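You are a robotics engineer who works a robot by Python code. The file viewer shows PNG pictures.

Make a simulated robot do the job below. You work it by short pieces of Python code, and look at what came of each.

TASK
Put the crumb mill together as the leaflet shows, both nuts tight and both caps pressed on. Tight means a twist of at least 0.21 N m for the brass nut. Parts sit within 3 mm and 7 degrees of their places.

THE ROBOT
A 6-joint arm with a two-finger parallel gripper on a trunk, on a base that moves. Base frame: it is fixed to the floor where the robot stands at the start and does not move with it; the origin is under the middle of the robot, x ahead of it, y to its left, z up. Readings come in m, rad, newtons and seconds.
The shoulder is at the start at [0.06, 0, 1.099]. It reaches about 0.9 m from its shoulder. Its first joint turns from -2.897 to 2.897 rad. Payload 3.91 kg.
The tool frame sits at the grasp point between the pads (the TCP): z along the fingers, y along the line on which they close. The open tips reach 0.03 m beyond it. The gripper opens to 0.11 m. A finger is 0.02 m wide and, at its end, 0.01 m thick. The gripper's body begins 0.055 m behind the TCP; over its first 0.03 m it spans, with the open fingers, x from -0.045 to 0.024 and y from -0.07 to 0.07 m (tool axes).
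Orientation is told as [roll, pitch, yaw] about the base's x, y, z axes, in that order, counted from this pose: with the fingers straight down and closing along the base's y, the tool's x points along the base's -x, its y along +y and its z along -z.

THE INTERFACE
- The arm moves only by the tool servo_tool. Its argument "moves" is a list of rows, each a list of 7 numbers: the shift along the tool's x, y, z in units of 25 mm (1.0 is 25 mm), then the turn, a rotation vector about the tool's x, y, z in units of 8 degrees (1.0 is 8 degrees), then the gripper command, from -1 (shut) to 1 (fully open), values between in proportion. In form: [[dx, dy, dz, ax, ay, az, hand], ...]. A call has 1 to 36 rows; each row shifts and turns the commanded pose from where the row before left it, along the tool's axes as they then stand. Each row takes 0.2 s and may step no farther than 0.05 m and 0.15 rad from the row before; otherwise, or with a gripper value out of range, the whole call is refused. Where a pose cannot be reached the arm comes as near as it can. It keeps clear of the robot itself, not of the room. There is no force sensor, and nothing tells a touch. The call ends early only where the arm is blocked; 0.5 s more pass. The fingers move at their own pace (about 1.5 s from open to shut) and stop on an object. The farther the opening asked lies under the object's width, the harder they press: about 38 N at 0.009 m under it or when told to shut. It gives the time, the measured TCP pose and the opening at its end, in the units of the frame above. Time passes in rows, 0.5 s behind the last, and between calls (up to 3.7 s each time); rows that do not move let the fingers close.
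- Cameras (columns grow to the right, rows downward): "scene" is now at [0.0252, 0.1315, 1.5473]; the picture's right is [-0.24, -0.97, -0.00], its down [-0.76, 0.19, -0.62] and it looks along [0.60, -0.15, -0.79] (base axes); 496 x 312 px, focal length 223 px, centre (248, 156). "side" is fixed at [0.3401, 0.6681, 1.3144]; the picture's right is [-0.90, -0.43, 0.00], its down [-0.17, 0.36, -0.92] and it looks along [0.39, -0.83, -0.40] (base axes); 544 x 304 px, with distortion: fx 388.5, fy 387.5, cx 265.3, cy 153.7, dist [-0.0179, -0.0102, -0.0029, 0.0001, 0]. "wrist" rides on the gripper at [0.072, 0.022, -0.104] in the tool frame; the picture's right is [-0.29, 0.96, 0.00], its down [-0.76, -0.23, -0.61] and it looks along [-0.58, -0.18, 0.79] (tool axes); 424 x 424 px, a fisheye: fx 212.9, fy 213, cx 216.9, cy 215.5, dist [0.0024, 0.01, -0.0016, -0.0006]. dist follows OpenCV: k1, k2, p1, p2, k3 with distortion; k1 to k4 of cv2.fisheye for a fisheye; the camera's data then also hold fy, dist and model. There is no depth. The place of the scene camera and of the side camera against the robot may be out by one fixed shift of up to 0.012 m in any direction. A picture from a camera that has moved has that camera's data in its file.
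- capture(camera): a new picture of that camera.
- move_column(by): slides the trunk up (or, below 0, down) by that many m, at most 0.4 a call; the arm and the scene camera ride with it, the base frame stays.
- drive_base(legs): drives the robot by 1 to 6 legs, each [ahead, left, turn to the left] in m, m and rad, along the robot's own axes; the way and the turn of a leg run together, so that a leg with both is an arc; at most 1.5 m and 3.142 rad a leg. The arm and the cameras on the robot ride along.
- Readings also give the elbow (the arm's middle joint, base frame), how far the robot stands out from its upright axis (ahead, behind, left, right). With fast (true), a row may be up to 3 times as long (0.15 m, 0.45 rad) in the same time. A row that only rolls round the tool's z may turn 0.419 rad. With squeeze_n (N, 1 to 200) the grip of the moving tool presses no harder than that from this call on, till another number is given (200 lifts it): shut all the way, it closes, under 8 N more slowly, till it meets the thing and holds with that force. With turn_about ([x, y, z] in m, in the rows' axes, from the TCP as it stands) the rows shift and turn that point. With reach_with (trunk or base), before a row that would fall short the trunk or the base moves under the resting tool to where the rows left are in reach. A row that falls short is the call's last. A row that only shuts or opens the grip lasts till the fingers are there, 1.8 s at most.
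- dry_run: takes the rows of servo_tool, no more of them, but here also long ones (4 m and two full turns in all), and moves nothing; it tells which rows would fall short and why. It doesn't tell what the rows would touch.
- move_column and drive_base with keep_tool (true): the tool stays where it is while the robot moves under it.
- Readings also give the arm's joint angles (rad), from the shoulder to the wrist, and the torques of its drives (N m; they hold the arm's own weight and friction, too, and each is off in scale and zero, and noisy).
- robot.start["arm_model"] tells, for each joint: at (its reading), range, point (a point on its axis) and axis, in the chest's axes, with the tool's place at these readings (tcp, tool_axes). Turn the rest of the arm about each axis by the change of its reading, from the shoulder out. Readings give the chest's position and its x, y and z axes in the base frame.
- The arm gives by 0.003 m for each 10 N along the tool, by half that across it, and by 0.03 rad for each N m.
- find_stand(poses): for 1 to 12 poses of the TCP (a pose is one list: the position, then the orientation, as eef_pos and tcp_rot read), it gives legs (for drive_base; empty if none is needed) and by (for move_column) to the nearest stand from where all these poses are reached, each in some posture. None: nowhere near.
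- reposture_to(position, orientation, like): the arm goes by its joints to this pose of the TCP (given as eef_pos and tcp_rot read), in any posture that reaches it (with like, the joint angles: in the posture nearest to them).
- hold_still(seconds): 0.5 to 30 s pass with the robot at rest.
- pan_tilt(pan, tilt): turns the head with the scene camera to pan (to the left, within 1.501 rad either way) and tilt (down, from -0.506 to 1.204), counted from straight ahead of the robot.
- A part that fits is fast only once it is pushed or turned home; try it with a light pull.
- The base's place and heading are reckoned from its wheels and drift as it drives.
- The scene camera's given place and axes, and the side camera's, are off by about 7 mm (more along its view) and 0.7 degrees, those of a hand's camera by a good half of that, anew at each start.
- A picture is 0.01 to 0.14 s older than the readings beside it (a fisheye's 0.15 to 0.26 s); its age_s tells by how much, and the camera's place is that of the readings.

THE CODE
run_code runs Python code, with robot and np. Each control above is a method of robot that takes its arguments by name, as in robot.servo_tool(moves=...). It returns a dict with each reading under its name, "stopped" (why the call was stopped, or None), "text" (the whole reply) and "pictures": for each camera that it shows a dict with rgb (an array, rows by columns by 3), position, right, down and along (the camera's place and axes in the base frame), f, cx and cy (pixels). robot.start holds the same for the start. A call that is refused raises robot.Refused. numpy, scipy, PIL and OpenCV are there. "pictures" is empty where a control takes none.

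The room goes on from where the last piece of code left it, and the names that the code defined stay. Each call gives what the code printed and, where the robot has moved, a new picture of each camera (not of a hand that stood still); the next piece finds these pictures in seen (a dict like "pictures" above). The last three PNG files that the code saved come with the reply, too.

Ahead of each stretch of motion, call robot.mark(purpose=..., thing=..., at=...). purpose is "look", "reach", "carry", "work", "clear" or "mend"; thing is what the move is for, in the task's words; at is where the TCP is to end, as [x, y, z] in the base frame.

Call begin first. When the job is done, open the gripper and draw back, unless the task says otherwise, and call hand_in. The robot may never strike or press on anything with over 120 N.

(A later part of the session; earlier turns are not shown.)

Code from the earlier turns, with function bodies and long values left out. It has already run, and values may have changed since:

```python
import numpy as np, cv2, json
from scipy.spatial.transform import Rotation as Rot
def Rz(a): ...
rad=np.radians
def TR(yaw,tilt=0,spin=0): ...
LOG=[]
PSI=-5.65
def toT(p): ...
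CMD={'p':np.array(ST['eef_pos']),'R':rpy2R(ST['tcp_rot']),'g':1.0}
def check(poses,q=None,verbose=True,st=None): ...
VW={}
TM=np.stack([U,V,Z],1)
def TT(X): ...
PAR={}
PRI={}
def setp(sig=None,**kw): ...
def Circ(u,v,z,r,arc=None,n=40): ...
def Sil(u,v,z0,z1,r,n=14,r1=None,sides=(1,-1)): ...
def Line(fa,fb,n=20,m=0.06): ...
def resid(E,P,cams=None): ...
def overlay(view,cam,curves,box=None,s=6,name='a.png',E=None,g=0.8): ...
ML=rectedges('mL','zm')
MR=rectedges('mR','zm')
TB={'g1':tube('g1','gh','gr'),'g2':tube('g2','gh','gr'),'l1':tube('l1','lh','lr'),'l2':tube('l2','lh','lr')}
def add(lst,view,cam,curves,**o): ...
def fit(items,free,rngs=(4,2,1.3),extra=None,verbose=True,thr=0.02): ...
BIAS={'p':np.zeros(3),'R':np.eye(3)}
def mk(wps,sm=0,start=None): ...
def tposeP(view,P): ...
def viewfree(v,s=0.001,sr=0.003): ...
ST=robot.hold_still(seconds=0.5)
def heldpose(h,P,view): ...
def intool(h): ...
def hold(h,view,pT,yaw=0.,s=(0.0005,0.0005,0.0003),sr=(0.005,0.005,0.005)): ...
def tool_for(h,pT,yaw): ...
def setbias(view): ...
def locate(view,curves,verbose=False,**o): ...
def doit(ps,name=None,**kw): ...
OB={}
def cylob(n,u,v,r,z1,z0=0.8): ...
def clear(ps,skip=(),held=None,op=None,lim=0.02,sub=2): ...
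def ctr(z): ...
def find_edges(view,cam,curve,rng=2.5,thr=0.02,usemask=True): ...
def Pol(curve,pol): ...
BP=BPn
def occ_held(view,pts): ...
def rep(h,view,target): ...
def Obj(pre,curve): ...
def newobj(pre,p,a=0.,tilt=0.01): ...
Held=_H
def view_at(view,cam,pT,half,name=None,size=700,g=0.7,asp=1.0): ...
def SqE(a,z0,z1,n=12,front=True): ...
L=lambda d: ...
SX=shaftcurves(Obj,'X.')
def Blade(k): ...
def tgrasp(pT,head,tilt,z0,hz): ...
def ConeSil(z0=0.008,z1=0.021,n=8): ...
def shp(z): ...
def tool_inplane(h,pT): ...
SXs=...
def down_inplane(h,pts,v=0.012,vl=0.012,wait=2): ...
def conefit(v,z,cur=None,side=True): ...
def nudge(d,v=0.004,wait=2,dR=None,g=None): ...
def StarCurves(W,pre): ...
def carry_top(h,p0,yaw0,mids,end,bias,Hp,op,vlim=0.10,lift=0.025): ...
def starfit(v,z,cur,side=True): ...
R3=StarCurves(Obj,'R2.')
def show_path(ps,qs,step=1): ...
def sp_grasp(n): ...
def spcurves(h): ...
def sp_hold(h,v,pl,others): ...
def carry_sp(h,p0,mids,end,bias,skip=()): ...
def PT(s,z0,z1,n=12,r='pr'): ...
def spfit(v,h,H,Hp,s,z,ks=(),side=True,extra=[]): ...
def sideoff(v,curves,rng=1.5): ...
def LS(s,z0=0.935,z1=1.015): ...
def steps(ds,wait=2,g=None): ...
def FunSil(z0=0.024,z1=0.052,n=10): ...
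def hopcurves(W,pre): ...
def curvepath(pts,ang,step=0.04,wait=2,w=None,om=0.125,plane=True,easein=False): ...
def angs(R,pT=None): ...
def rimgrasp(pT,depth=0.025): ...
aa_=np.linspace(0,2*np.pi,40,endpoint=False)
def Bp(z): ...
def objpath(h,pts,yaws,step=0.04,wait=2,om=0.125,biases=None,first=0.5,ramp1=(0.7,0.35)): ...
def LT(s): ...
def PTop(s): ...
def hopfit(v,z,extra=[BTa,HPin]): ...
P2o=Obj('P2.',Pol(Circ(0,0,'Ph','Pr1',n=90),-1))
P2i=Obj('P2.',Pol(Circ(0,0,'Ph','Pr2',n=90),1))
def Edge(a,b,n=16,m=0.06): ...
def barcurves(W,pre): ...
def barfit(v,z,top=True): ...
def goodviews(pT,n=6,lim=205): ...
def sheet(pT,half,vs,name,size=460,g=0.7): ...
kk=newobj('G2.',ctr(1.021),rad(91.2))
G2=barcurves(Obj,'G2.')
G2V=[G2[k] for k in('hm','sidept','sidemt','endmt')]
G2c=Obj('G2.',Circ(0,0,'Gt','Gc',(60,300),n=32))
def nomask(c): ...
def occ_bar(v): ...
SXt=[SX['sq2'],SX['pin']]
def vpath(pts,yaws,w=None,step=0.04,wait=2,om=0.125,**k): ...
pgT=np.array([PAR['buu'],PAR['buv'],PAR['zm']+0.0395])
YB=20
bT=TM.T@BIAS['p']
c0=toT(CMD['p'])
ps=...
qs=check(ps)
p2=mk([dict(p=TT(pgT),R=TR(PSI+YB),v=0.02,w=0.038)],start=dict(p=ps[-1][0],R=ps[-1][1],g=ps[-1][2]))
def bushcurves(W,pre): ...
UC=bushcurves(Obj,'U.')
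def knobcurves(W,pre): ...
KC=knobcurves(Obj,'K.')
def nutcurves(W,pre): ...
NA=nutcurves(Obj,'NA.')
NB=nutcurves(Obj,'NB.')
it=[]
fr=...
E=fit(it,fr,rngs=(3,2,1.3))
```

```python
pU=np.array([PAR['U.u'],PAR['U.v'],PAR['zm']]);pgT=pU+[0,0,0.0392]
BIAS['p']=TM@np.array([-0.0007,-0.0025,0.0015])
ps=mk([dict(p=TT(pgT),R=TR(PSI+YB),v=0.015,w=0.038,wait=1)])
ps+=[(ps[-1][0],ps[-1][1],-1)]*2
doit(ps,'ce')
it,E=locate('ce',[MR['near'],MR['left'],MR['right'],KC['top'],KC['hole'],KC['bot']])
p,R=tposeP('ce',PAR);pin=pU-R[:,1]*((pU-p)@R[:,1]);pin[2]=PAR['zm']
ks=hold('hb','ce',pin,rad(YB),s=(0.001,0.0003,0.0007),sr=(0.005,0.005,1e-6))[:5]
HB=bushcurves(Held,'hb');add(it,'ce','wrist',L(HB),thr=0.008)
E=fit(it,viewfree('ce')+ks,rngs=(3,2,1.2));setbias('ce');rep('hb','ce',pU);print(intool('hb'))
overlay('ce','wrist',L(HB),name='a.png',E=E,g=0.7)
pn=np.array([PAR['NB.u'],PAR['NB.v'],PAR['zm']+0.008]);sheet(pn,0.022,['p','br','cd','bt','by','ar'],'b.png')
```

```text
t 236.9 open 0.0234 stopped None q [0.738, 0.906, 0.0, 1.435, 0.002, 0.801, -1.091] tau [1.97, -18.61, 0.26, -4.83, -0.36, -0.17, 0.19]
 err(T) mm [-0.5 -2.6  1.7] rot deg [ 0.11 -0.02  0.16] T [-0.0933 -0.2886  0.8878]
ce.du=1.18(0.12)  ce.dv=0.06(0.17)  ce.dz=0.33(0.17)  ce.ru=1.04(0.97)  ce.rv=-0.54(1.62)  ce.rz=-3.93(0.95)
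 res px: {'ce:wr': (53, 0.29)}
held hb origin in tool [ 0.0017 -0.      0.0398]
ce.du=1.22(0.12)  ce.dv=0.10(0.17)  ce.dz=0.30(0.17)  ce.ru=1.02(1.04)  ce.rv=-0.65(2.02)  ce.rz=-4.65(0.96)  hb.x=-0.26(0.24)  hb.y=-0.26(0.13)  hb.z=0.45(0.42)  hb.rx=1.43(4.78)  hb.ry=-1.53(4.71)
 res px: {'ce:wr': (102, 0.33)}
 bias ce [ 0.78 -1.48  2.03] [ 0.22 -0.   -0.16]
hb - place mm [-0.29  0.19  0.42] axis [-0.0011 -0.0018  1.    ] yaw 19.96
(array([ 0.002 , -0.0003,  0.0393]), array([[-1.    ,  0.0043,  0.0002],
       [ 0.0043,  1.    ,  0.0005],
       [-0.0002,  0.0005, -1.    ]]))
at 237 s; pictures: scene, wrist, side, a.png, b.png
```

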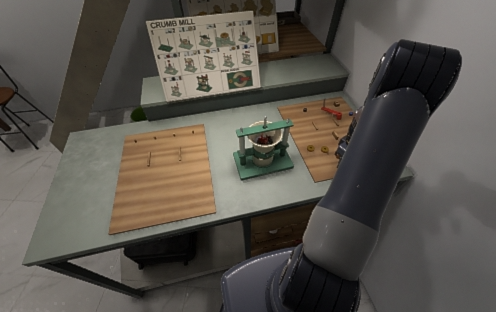

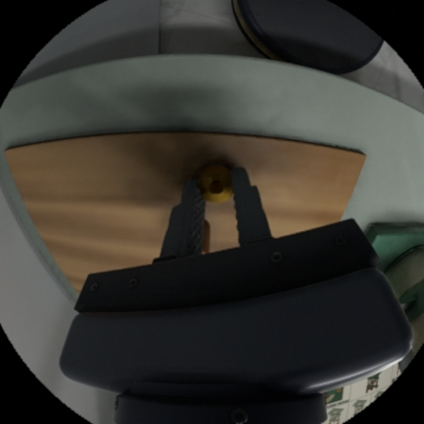

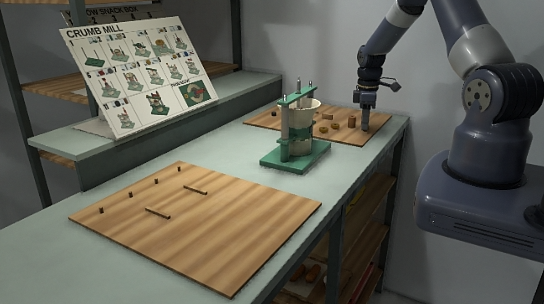

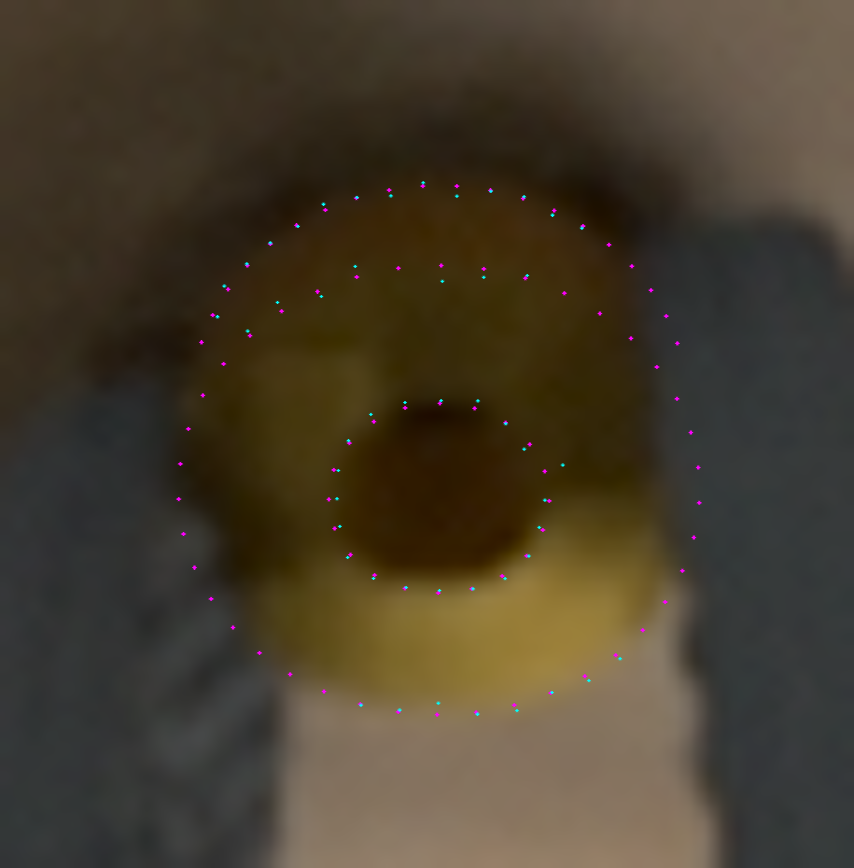

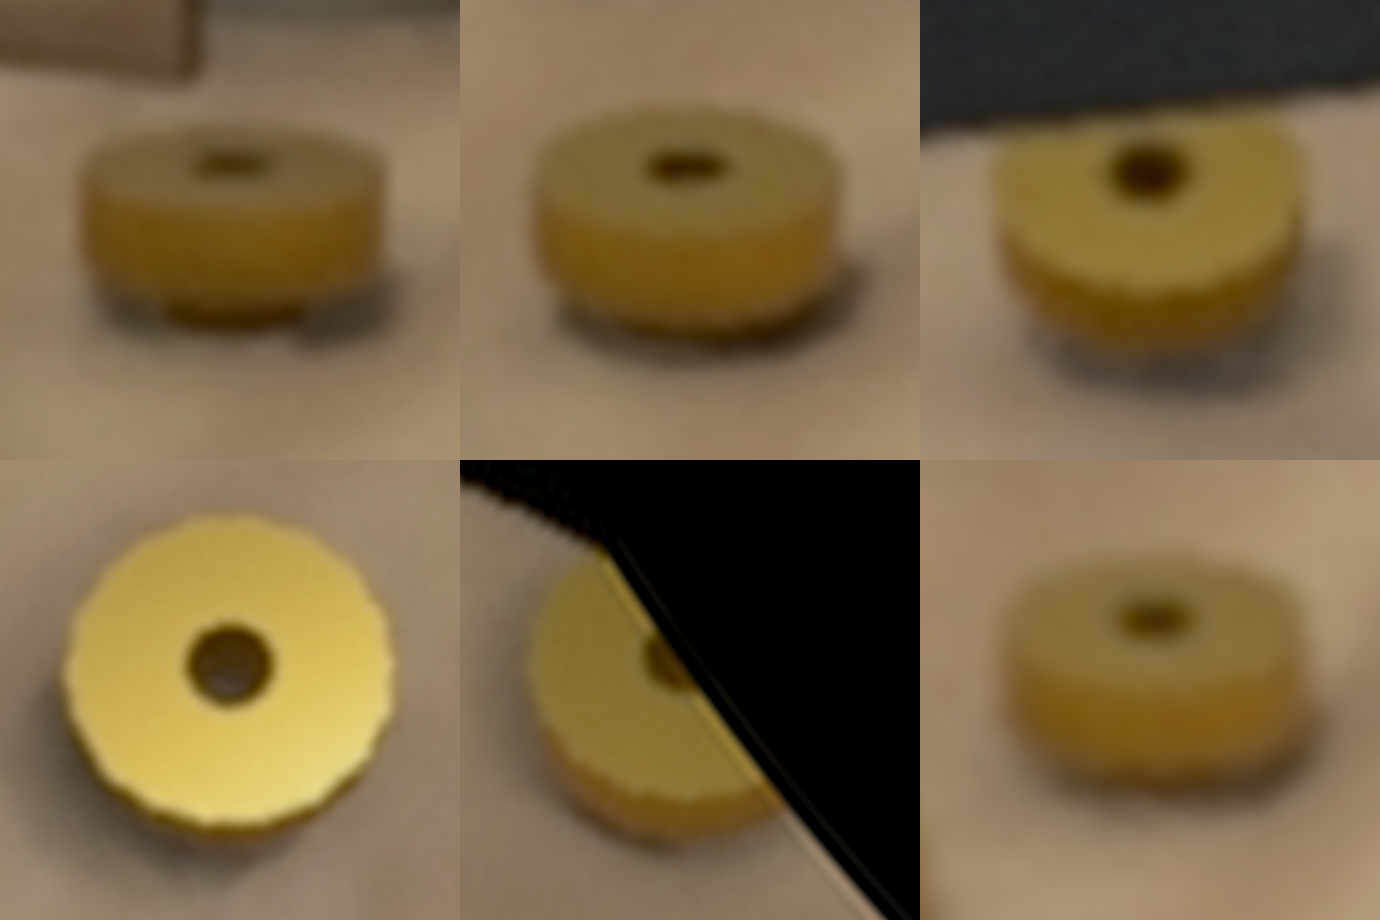

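```python
OB.pop('bu',None);PAR['hb.rx']=PAR['hb.ry']=0.
po,Ro=intool('hb');HBp=po+np.concatenate([np.c_[r*np.cos(aa_),r*np.sin(aa_),z+0*aa_] for z,r in [(0,0.0062),(0,0.008),(0.008,0.013),(0.017,0.013)]])@Ro.T
p0_,_=heldpose('hb',PAR,'ce');b0=BIAS['p'].copy();b1=TM@np.array([0.0,-0.0024,0.0008])
BIAS.update(p=b1,R=Rot.from_rotvec(TM@rad(np.array([-0.25,0.1,0.0]))).as_matrix())
pts=[p0_,p0_+[0,0,0.03],[-0.075,-0.23,0.975],[-0.04,-0.12,1.07],[0.002,-0.025,1.093],shp(1.081),shp(1.069)]
ps=objpath('hb',pts,[YB]*7,step=[0.02,0.03,0.04,0.04,0.022,0.008,0.008],biases=[b0,b0]+[b1]*5)
qs=check(ps);clear(ps,held=HBp,op=0.024);show_path(ps,qs,3)
robot.mark(purpose='carry',thing='bush',at=[float(x) for x in tool_for('hb',shp(1.021),rad(YB))[0]])
```

```text
rows 19 worst ik err 0.0000 q end [ 0.1   0.52  0.    1.32  0.01  1.3  -0.45] min [ 0.1   0.44  0.    1.29 -0.    0.82 -1.09] max [ 0.74  0.88  0.    1.47  0.01  1.36 -0.45] max dq 0.08
 clear mm: {'held-shaft': (-0.6, 15), 'fing-shaft': (5.8, 16), 'held-table': (5.9, 0), 'fing-table': (15.2, 0), 'fing-knob': (18.9, 0)}
0 [-0.0928 -0.2859  0.8968] head -67.1 tilt 0.1 bear -42.4 [ 0.74  0.88  0.    1.44 -0.    0.82 -1.09] 0
3 [-0.0824 -0.2546  0.9808] head 65.0 tilt 0.2 bear -38.7 [ 0.68  0.7   0.    1.46  0.01  0.99 -1.03] 0
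6 [-0.0587 -0.1791  1.0656] head 70.2 tilt 0.4 bear -29.4 [ 0.51  0.52  0.    1.45  0.01  1.17 -0.86] 0
9 [-0.0258 -0.0849  1.1197] head 70.2 tilt 0.4 bear -16.6 [ 0.29  0.44  0.    1.39  0.01  1.31 -0.64] 0
12 [ 0.0076 -0.0155  1.1302] head 70.2 tilt 0.4 bear -7.2 [ 0.12  0.48  0.    1.3   0.01  1.36 -0.47] 0
15 [ 0.0158 -0.0031  1.1103] head 70.2 tilt 0.4 bear -5.6 [ 0.1   0.51  0.    1.31  0.01  1.31 -0.45] 0
18 [ 0.0159 -0.0031  1.1075] head 70.2 tilt 0.4 bear -5.6 [ 0.1   0.52  0.    1.32  0.01  1.3  -0.45] 0
at 237 s; pictures: none, as the robot has not moved
```

```python
doit(ps,'cf')
G2S=[G2[k] for k in('sidept','sidemt','sidepb','endmt','endpt')]
overlay('cf','wrist',L(HB)+[P2o,PTop(1),PTop(-1),BP['near'],SX['rnd'],SX['sq2'],G2c]+G2S,name='a.png',box=(70,20,380,270),s=4.4,g=0.7);overlay('cf','side',[Held('hb',Sil(0,0,0.001,0.007,'bus',3)),SXs[2]],name='b.png');
```

```text
t 241.4 open 0.0234 stopped None q [0.099, 0.515, 0.0, 1.319, 0.005, 1.304, -0.452] tau [2.07, -15.17, 0.08, -7.03, -0.26, -0.15, 0.2]
 err(T) mm [-0.7 -0.3  0.1] rot deg [-0.09  0.01  0.28] T [ 0.0151 -0.0034  1.1076]
at 241 s; pictures: scene, wrist, side, a.png, b.png
```

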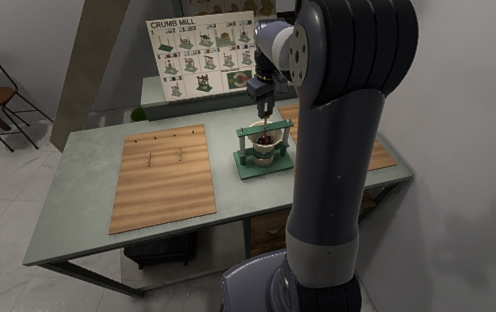

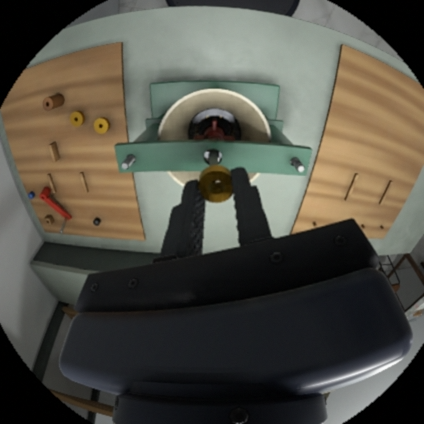

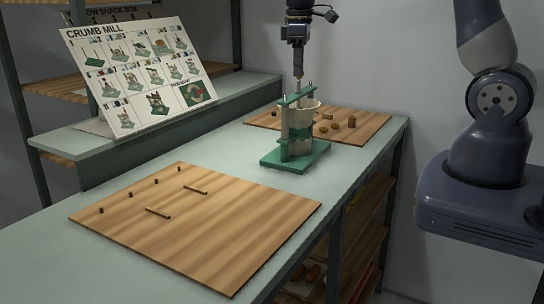

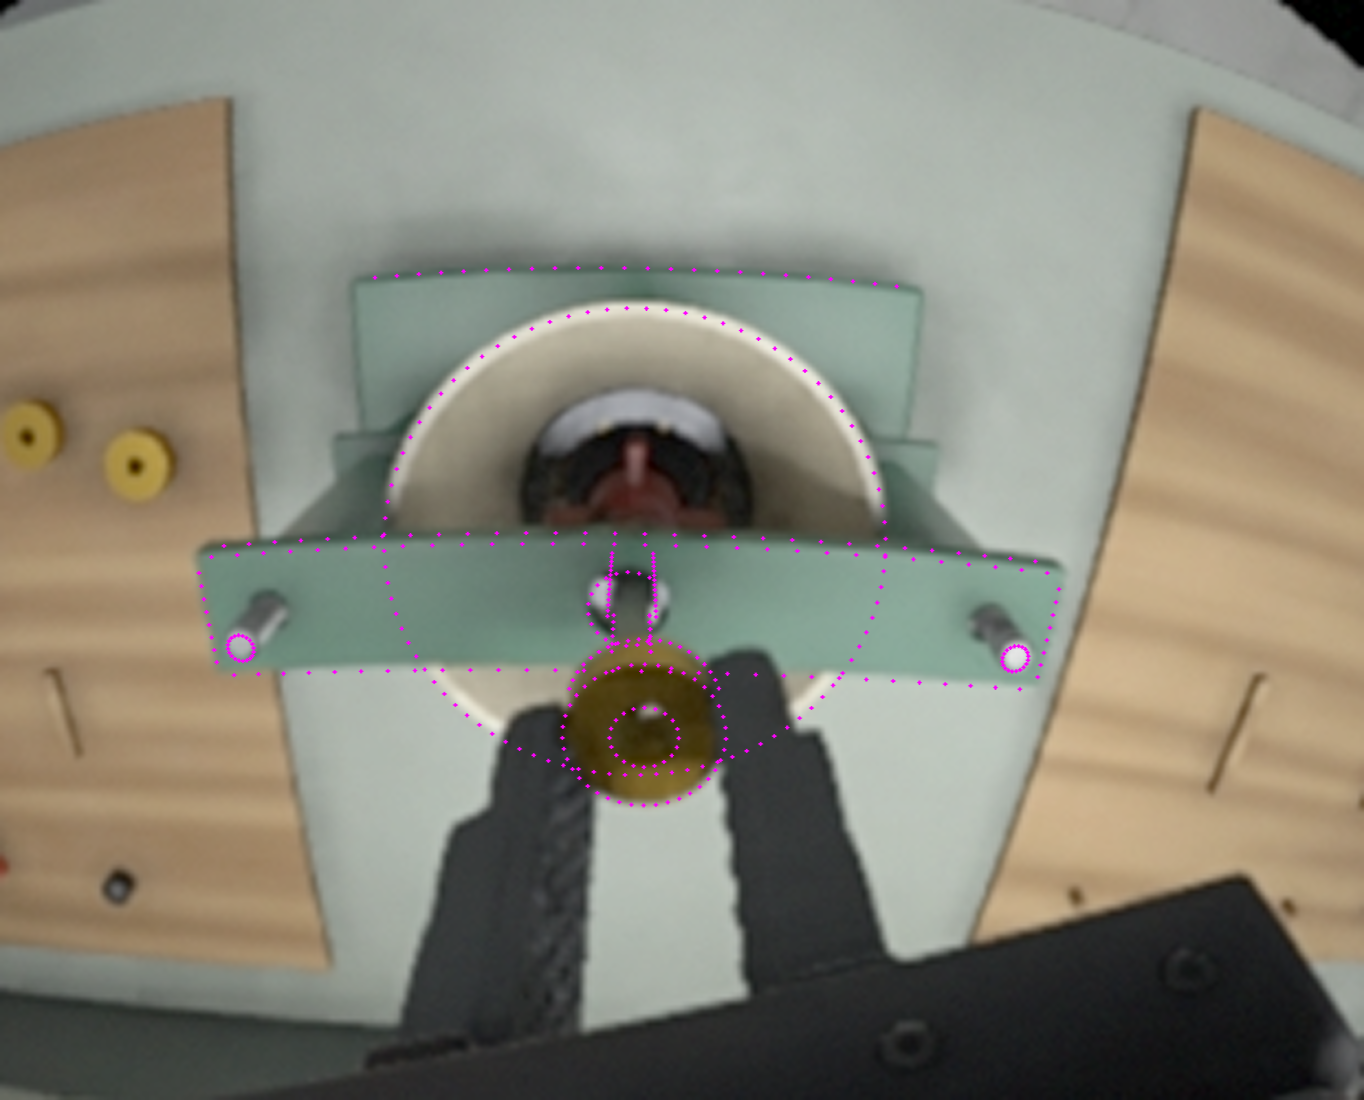

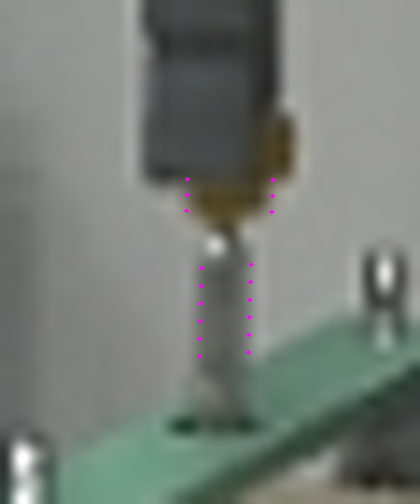

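```python
def LMtop(): return [P2o,P2i,BP['near'],BP['left'],BP['right'],MR['left'],ML['right']]
def Arc(pre,z,r,a0,a1,pol=0,n=60): return Obj(pre,Pol(Circ(0,0,z,r,(a0,a1),n=n),pol))
v='cf';VW[v].pop('occ_wrist',None);occ_bar(v);occ_held(v,HBp)
BPn=[BP['near'],Line(lambda P:ctr(P['zb'])+Rz(P['ba'])@[-0.062,P['bhv'],0],lambda P:ctr(P['zb'])+Rz(P['ba'])@[-0.02,P['bhv'],0],8),Line(lambda P:ctr(P['zb'])+Rz(P['ba'])@[-0.062,-P['bhv'],0],lambda P:ctr(P['zb'])+Rz(P['ba'])@[-0.02,-P['bhv'],0],8)]
it=[];add(it,v,'wrist',[P2o,P2i,MR['left'],ML['right']]+BPn);add(it,v,'wrist',[nomask(PTop(1)),nomask(PTop(-1))],w=1.5)
E=fit(it,viewfree(v,0.002,0.003),rngs=(3,2),verbose=False)
SXm=Obj('X.',Sil(0,0,0.107,0.121,'xr',6))
add(it,v,'wrist',[nomask(c) for c in [G2['sidemt'],G2['endmt'],G2['endpt'],G2['sidept'],SXm]],thr=0.008)
add(it,v,'wrist',[HB['top'],HB['bot'],HB['hole']],thr=0.006);add(it,'ce','wrist',L(HB),thr=0.008)
add(it,'cc','wrist',[P2o,P2i,BP['right'],BP['near'],MR['left']]);add(it,'cc','wrist',[nomask(PTop(-1))],w=2);add(it,'cc','wrist',[nomask(c) for c in G2V+[G2c]+SXt],thr=0.008)
add(it,'bx','wrist',[P2o,P2i,BP['left'],BP['near'],LS(1),LT(1),PT(1,1.024,1.042,6),SX['rnd'],SX['sq2'],R3['top']])
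E=fit(it,viewfree(v)+viewfree('cc')+viewfree('bx')+kk+['P2.u','P2.v','P2.z','P2.rx','P2.ry','X.rx','X.ry','hb.x','hb.y','hb.z'],rngs=(1.8,1.2));setbias(v)
rep('hb',v,shp(1.069));print('bar hole - shaft',(np.array([PAR['G2.u'],PAR['G2.v']])-shp(1.025)[:2])*1000)
overlay(v,'wrist',L(HB)+[SXm,G2c],name='a.png',E=E,g=0.5)
sideoff(v,dict(stem=Held('hb',Sil(0,0,0.002,0.005,'bus',3)),sq=Obj('X.',SqE('xb',0.125,0.140,6,front=False))))
```

```text
cf.du=1.40(0.15)  cf.dv=-0.07(0.09)  cf.dz=-0.37(0.12)  cf.ru=-0.51(0.54)  cf.rv=3.64(1.70)  cf.rz=1.54(0.70)  cc.du=0.30(0.09)  cc.dv=-0.85(0.04)  cc.dz=0.52(0.19)  cc.ru=2.21(0.54)  cc.rv=-0.64(0.81)  cc.rz=0.37(0.86)  bx.du=1.05(0.12)  bx.dv=-0.29(0.11)  bx.dz=1.04(0.21)  bx.ru=-0.20(0.62)  bx.rv=-3.44(2.02)  bx.rz=-0.15(1.65)  G2.u=14.97(0.09)  G2.v=-7.10(0.06)  G2.z=1021.82(0.16)  G2.a=1593.55(1.09)  G2.rx=0.54(1.55)  G2.ry=-0.25(1.96)  P2.u=13.50(0.17)  P2.v=-5.77(0.16)  P2.z=942.74(0.18)  P2.rx=4.71(2.46)  P2.ry=-0.81(2.74)  X.rx=-0.18(0.80)  X.ry=-5.20(0.71)  hb.x=-0.64(0.17)  hb.y=-0.20(0.09)  hb.z=1.03(0.33)
 res px: {'cf:wr': (319, 0.23), 'ce:wr': (49, 0.42), 'cc:wr': (263, 0.31), 'bx:wr': (302, 0.21)}
 bias cf [ 0.02 -0.44  1.07] [0.03 0.33 0.29]
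hb - place mm [-0.09  2.12  0.86] axis [ 0.0041 -0.0048  1.    ] yaw 20.29
bar hole - shaft [ 1.0843 -0.6739]
stem [array([0.03, 0.19, 0.3 ]), array([0.11, 0.08, 0.1 ])]
sq [array([-0.09, -0.03, -0.06, -0.09, -0.14, -0.17]), array([-0.37, -0.39, -0.42, -0.43, -0.43, -0.46])]
at 241 s; pictures: a.png
```

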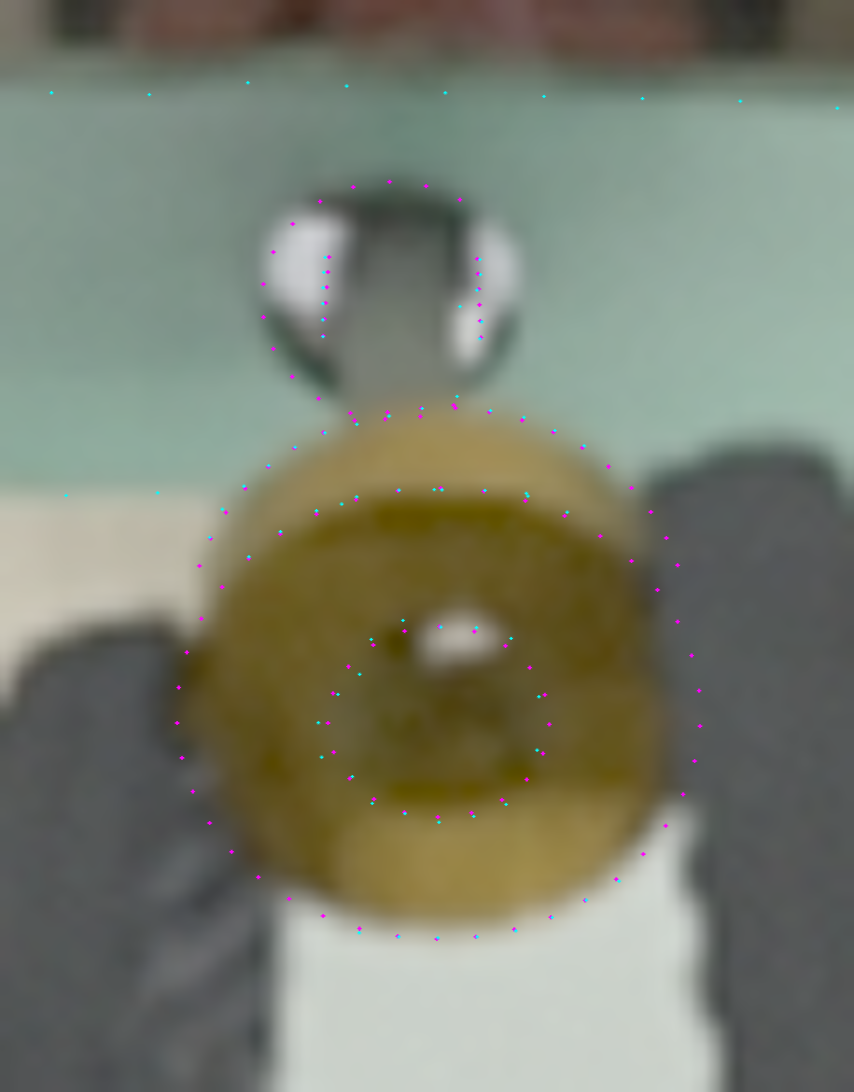

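```python
doit(steps([(0,-0.6,-1),(0,-1.05,-2.3),(0,-1.05,-3)]),'cg')
def bushfit(v,z,shaft=True):
    VW[v].pop('occ_wrist',None);occ_bar(v);occ_held(v,HBp)
    it=[];add(it,v,'wrist',[P2o,P2i,MR['left'],ML['right']]+BPn);add(it,v,'wrist',[nomask(PTop(1)),nomask(PTop(-1))],w=1.5)
    E=fit(it,viewfree(v,0.002,0.003),rngs=(3,2),verbose=False)
    add(it,v,'wrist',[nomask(c) for c in [G2['sidemt'],G2['endmt'],G2['endpt'],G2['sidept']]],thr=0.008)
    E=fit(it,viewfree(v),rngs=(1.5,1.2));setbias(v);rep('hb',v,shp(z))
    E2=[dict(find_edges(v,'wrist',c,1.5,0.006),w=1) for c in(HB['top'],HB['bot'],nomask(SXm))];print('bush/shaft res',[(round(float(np.median(r)),2),round(float(np.std(r)),2)) for r in resid(E2,PAR) if len(r)])
    overlay(v,'wrist',L(HB)+[SXm,G2c],name='a.png',E=E2,g=0.5);view_at(v,'side',shp(z),0.03,'b.png',size=600)
bushfit('cg',1.067)
sideoff('cg',dict(stem=Held('hb',Sil(0,0,0.002,0.005,'bus',3)),sq=Obj('X.',SqE('xb',0.125,0.140,6,front=False))))
```

```text
t 242.5 open 0.0234 stopped None q [0.103, 0.522, 0.0, 1.325, 0.005, 1.295, -0.456] tau [2.01, -15.28, 0.37, -7.09, -0.35, -0.19, 0.24]
 err(T) mm [-0.2 -1.2 -0.9] rot deg [-0.09  0.01  0.28] T [ 0.0156 -0.0054  1.1036]
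cg.du=0.08(0.13)  cg.dv=0.26(0.09)  cg.dz=1.21(0.09)  cg.ru=1.12(0.53)  cg.rv=2.69(1.55)  cg.rz=2.99(0.62)
 res px: {'cg:wr': (251, 0.21)}
 bias cg [-0.01 -2.21  0.43] [0.04 0.28 0.29]
hb - place mm [-0.09 -0.69 -0.78] axis [ 0.0032 -0.005   1.    ] yaw 20.29
bush/shaft res [(-0.06, 0.14), (-0.11, 0.3), (0.15, 0.3)]
stem [array([-0.43, -0.38, -0.42]), array([-0.39, -0.37, -0.32])]
sq [array([-0.12, -0.05, -0.06, -0.1 , -0.14, -0.17]), array([-0.35, -0.4 , -0.43, -0.42, -0.41, -0.45])]
at 243 s; pictures: scene, wrist, side, a.png, b.png
```

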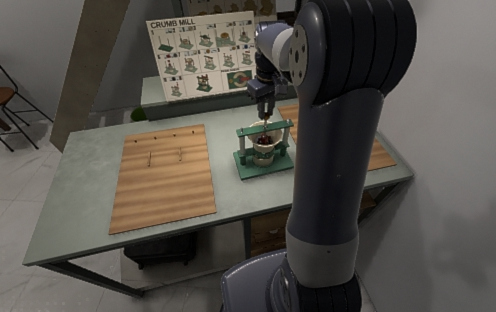

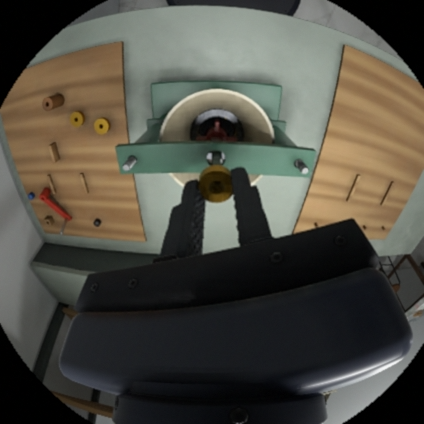

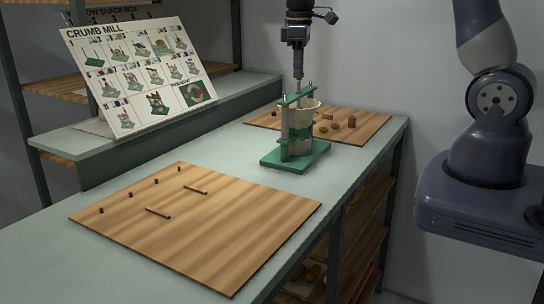

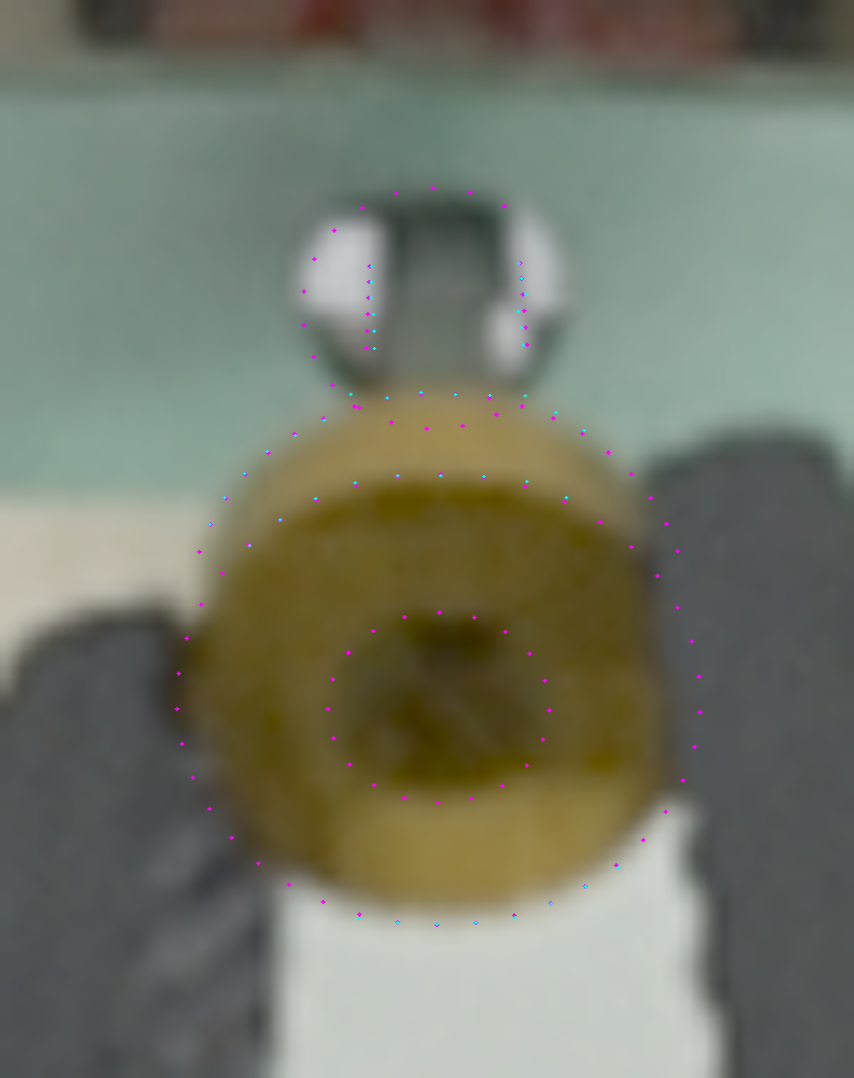

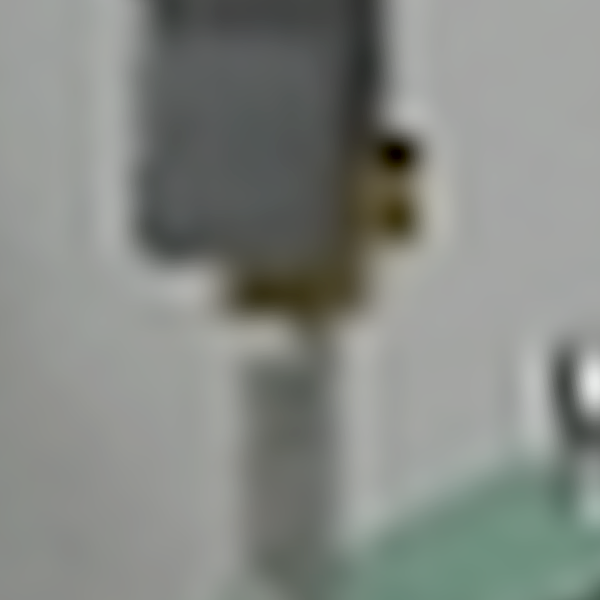

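```python
doit(steps([(0,0.15,-1),(0,0.25,-2.5),(0,0.25,-4.5),(0,0.25,-6)]),'ch')
bushfit('ch',1.0602)
```

```text
t 243.8 open 0.0234 stopped None q [0.101, 0.527, 0.0, 1.337, 0.005, 1.278, -0.456] tau [1.98, -15.08, 0.25, -7.22, -0.38, -0.12, 0.22]
 err(T) mm [-1.5 -1.4 -0.5] rot deg [-0.09  0.01  0.28] T [ 0.0144 -0.0053  1.098 ]
ch.du=0.33(0.12)  ch.dv=-0.45(0.08)  ch.dz=1.25(0.09)  ch.ru=1.48(0.52)  ch.rv=4.74(1.54)  ch.rz=1.50(0.62)
 res px: {'ch:wr': (247, 0.22)}
 bias ch [-0.38 -1.96  0.31] [0.01 0.29 0.33]
hb - place mm [-0.5  -0.22 -0.1 ] axis [ 0.0033 -0.0045  1.    ] yaw 20.32
bush/shaft res [(-0.06, 0.15), (-0.08, 0.16), (-0.18, 0.35)]
at 244 s; pictures: scene, wrist, side, a.png, b.png
```

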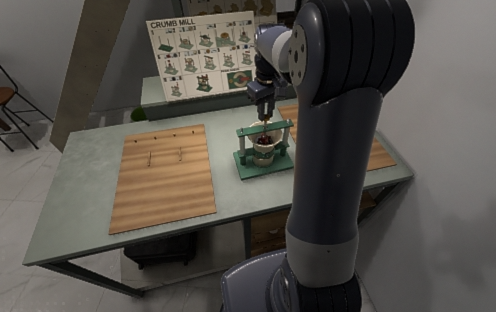

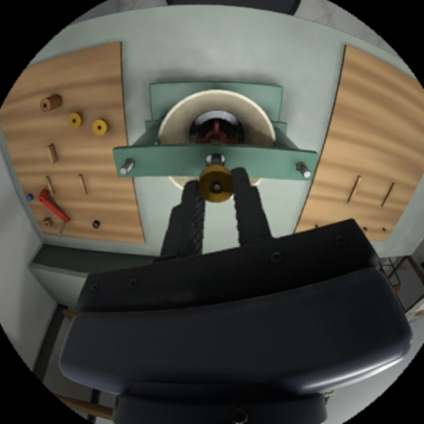

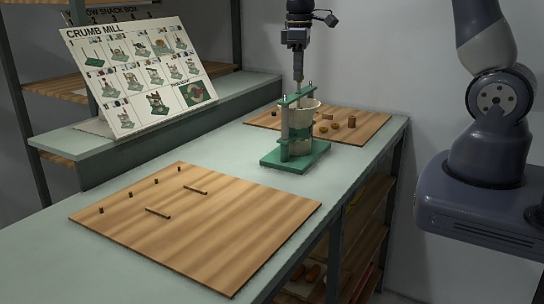

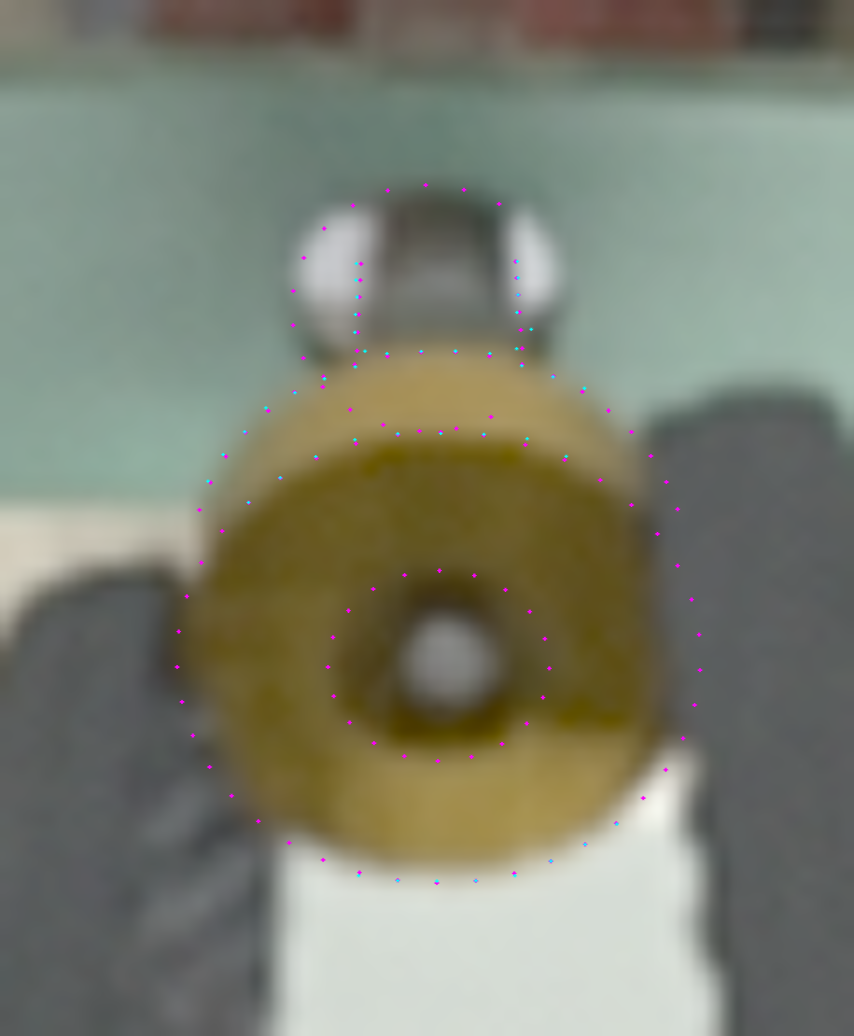

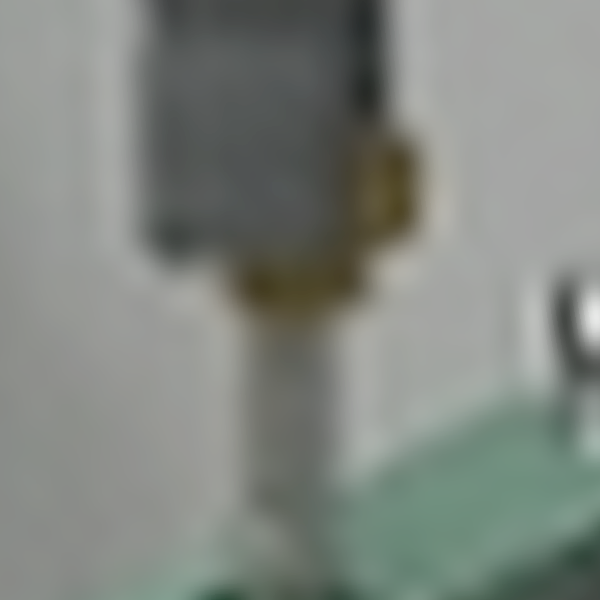

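```python
doit(steps([(0.4,0,-3),(0.75,0.0,-9),(0.8,0.0,-15),(0.8,0.0,-19.5),(0.8,0.0,-23),(0.8,0.0,-25.5),(0.8,0,-26.5)]),'ci')
bushfit('ci',1.0336)
p,R=heldpose('hb',PAR,'ci');print('vs bar hole',(p[:2]-[PAR['G2.u'],PAR['G2.v']])*1000)
```

```text
t 245.7 open 0.0234 stopped None q [0.101, 0.559, 0.0, 1.372, 0.005, 1.21, -0.454] tau [1.94, -15.91, 0.34, -6.89, -0.32, -0.19, 0.22]
 err(T) mm [-0.3 -1.4 -1.2] rot deg [-0.09  0.01  0.28] T [ 0.0163 -0.0053  1.0708]
ci.du=-0.89(0.08)  ci.dv=0.57(0.07)  ci.dz=0.51(0.07)  ci.ru=2.35(0.52)  ci.rv=2.74(1.43)  ci.rz=3.03(0.61)
 res px: {'ci:wr': (253, 0.27)}
 bias ci [-0.05 -1.68  0.28] [0.04 0.24 0.31]
hb - place mm [ 0.52  0.09 -0.03] axis [ 0.0025 -0.005   1.    ] yaw 20.31
bush/shaft res [(-0.1, 0.23), (0.05, 0.26), (-0.67, 0.53)]
vs bar hole [-0.6053  0.7635]
at 246 s; pictures: scene, wrist, side, a.png, b.png
```

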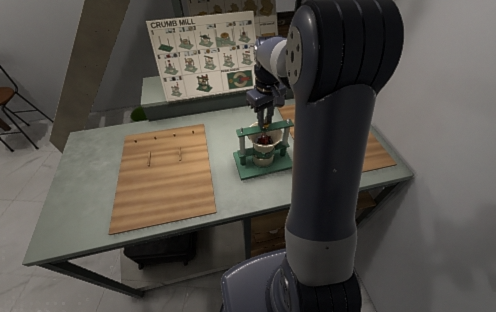

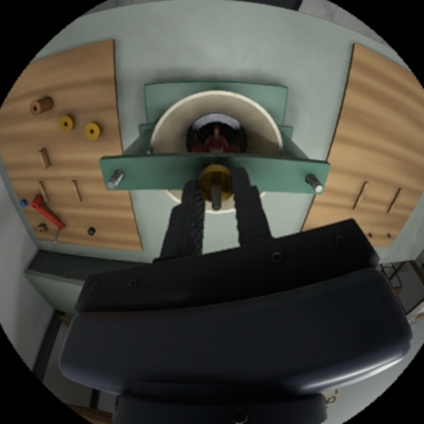

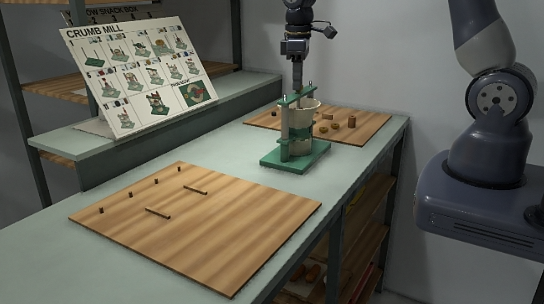

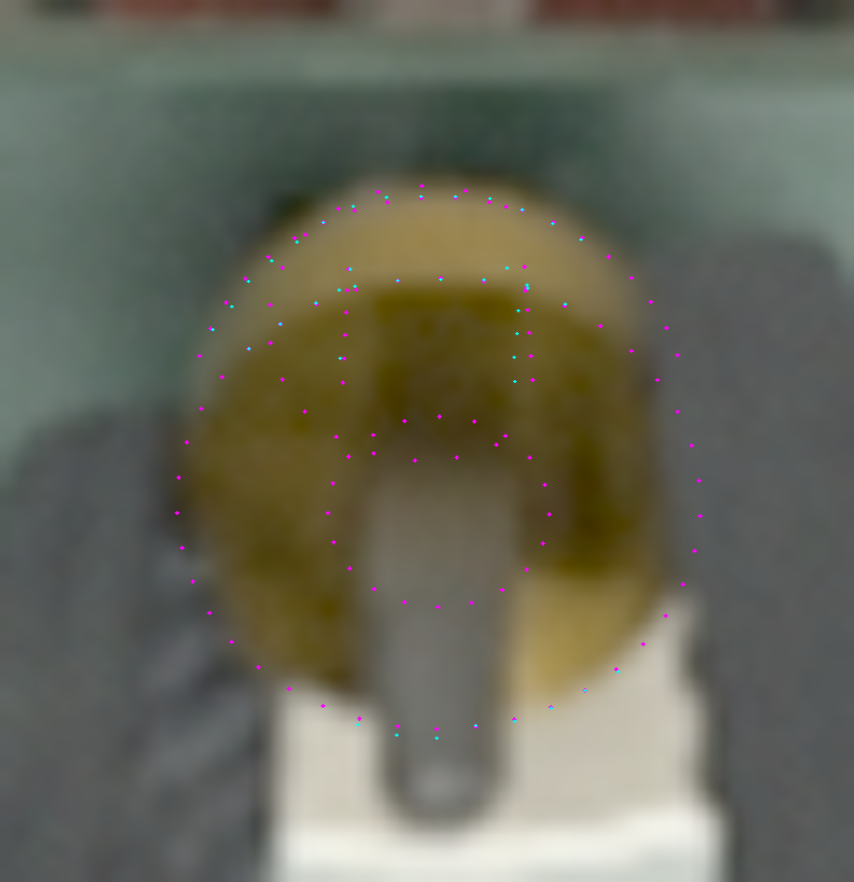

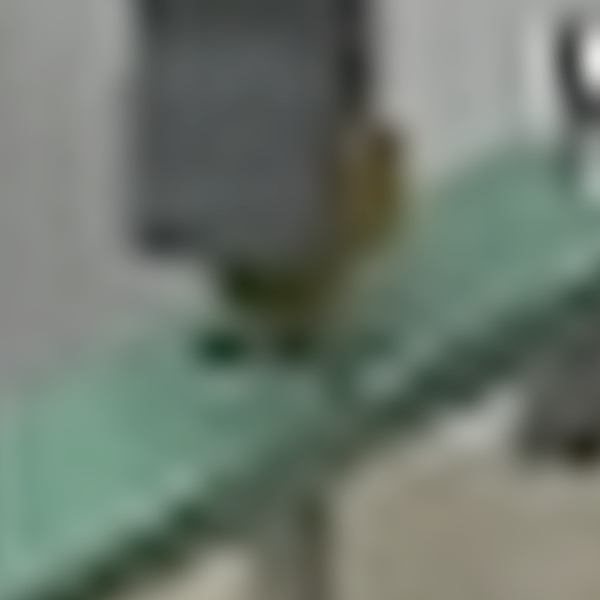

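```python
doit(steps([(0.4,-0.3,-1),(0.6,-0.45,-2.5),(0.6,-0.45,-4.5),(0.6,-0.45,-7),(0.6,-0.45,-8.5)]),'cj')
bushfit('cj',1.025)
p,R=heldpose('hb',PAR,'cj');print('vs bar hole',(p[:2]-[PAR['G2.u'],PAR['G2.v']])*1000)
```

```text
t 247.2 open 0.0234 stopped None q [0.101, 0.565, 0.0, 1.377, 0.005, 1.196, -0.456] tau [1.61, -12.58, 0.13, -5.32, -0.24, -0.21, 0.22]
 err(T) mm [-0.6 -1.2  3.1] rot deg [-0.09  0.01  0.39] T [ 0.0166 -0.0056  1.0666]
cj.du=1.20(0.08)  cj.dv=-0.88(0.07)  cj.dz=1.04(0.07)  cj.ru=3.18(0.52)  cj.rv=2.75(1.46)  cj.rz=-0.26(0.62)
 res px: {'cj:wr': (248, 0.27)}
 bias cj [-0.61 -2.11  4.  ] [-0.02  0.17  0.32]
hb - place mm [ 0.56 -0.82  3.78] axis [ 0.0013 -0.0041  1.    ] yaw 20.32
bush/shaft res [(-0.04, 0.42), (0.25, 0.3), (0.52, 0.86)]
vs bar hole [-0.5198 -0.1508]
at 247 s; pictures: scene, wrist, side, a.png, b.png
```

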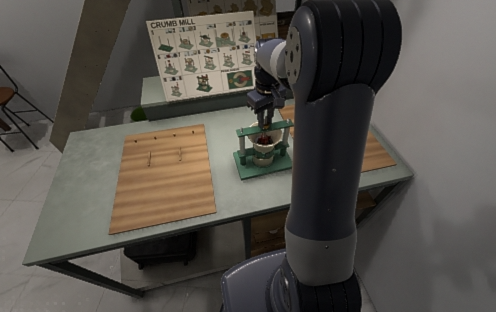

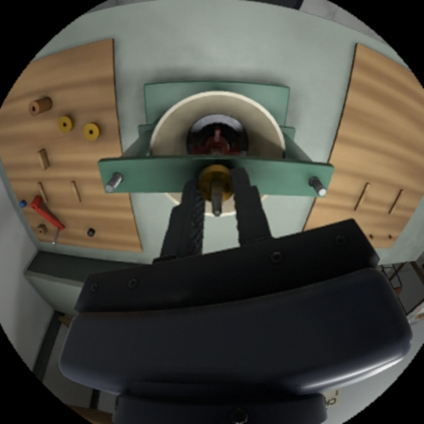

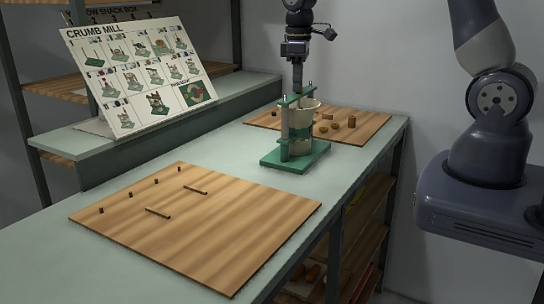

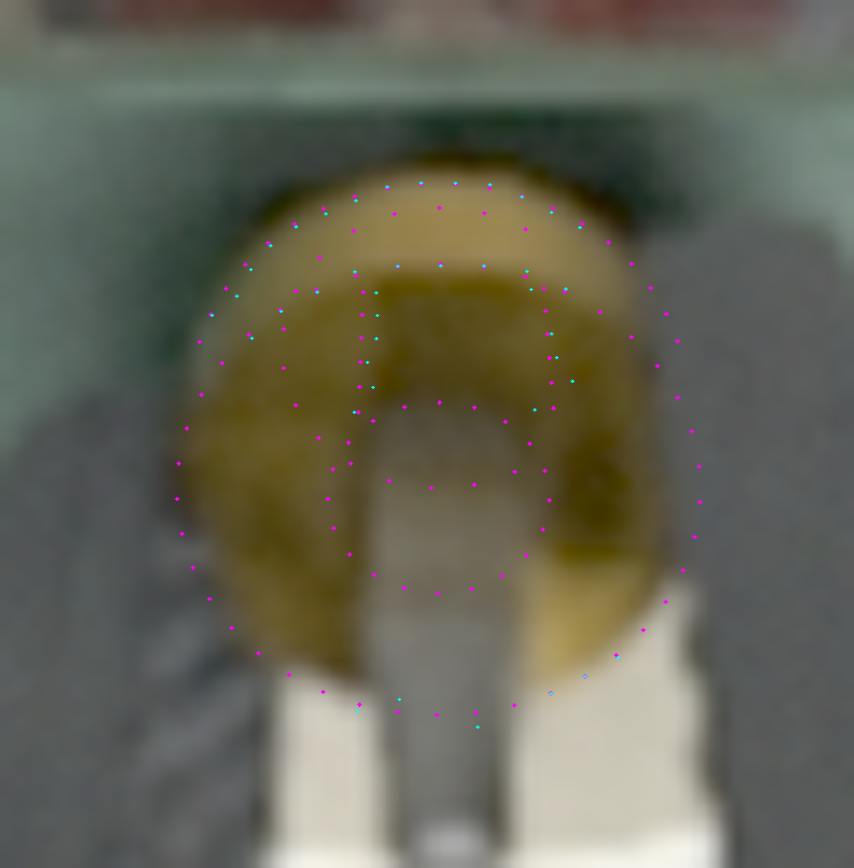

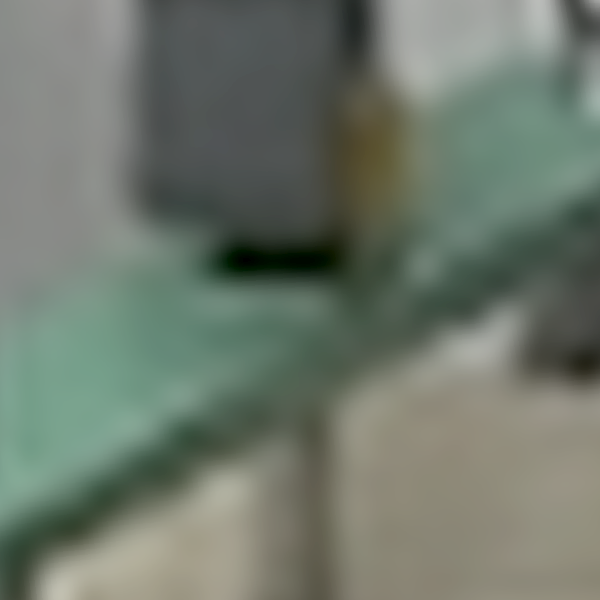

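```python
import inspect
for l in LOG[-5:]:
    r=l['r'];print(r['time'] if 'time' in r else '', toT(l['cmd']['p']).round(4), toT(r['eef_pos']).round(4), np.round(r.get('joint torques',r.get('torques',[])),1))
print(list(ST.keys()))
bushfit('cj',1.029)
```

```text
241.4 [ 0.0159 -0.0031  1.1075] [ 0.0151 -0.0034  1.1076] [  2.1 -15.2   0.1  -7.   -0.3  -0.2   0.2]
242.5 [ 0.0159 -0.0042  1.1045] [ 0.0156 -0.0054  1.1036] [  2.  -15.3   0.4  -7.1  -0.4  -0.2   0.2]
243.8 [ 0.0159 -0.0039  1.0985] [ 0.0144 -0.0053  1.098 ] [  2.  -15.1   0.2  -7.2  -0.4  -0.1   0.2]
245.7 [ 0.0167 -0.0039  1.072 ] [ 0.0163 -0.0053  1.0708] [  1.9 -15.9   0.3  -6.9  -0.3  -0.2   0.2]
247.2 [ 0.0173 -0.0044  1.0635] [ 0.0166 -0.0056  1.0666] [  1.6 -12.6   0.1  -5.3  -0.2  -0.2   0.2]
['stopped', 'text', 'time', 'eef_pos', 'tcp_rot', 'opening', 'joint angles', 'joint torques', 'elbow', "joints allow a turn about the tool's z of", 'trunk travel left (down, up)', 'robot x, y, heading', 'stands out', 'chest position', 'chest axes', 'head pan, tilt', 'pictures']
cj.du=1.21(0.08)  cj.dv=-0.88(0.07)  cj.dz=1.04(0.07)  cj.ru=3.13(0.52)  cj.rv=2.95(1.45)  cj.rz=-0.32(0.62)
 res px: {'cj:wr': (248, 0.28)}
 bias cj [-0.6  -2.11  3.99] [-0.02  0.19  0.32]
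hb - place mm [ 0.59 -0.82 -0.22] axis [ 0.0015 -0.004   1.    ] yaw 20.32
bush/shaft res [(-0.04, 0.42), (0.25, 0.3), (0.53, 0.86)]
at 247 s; pictures: a.png, b.png
```

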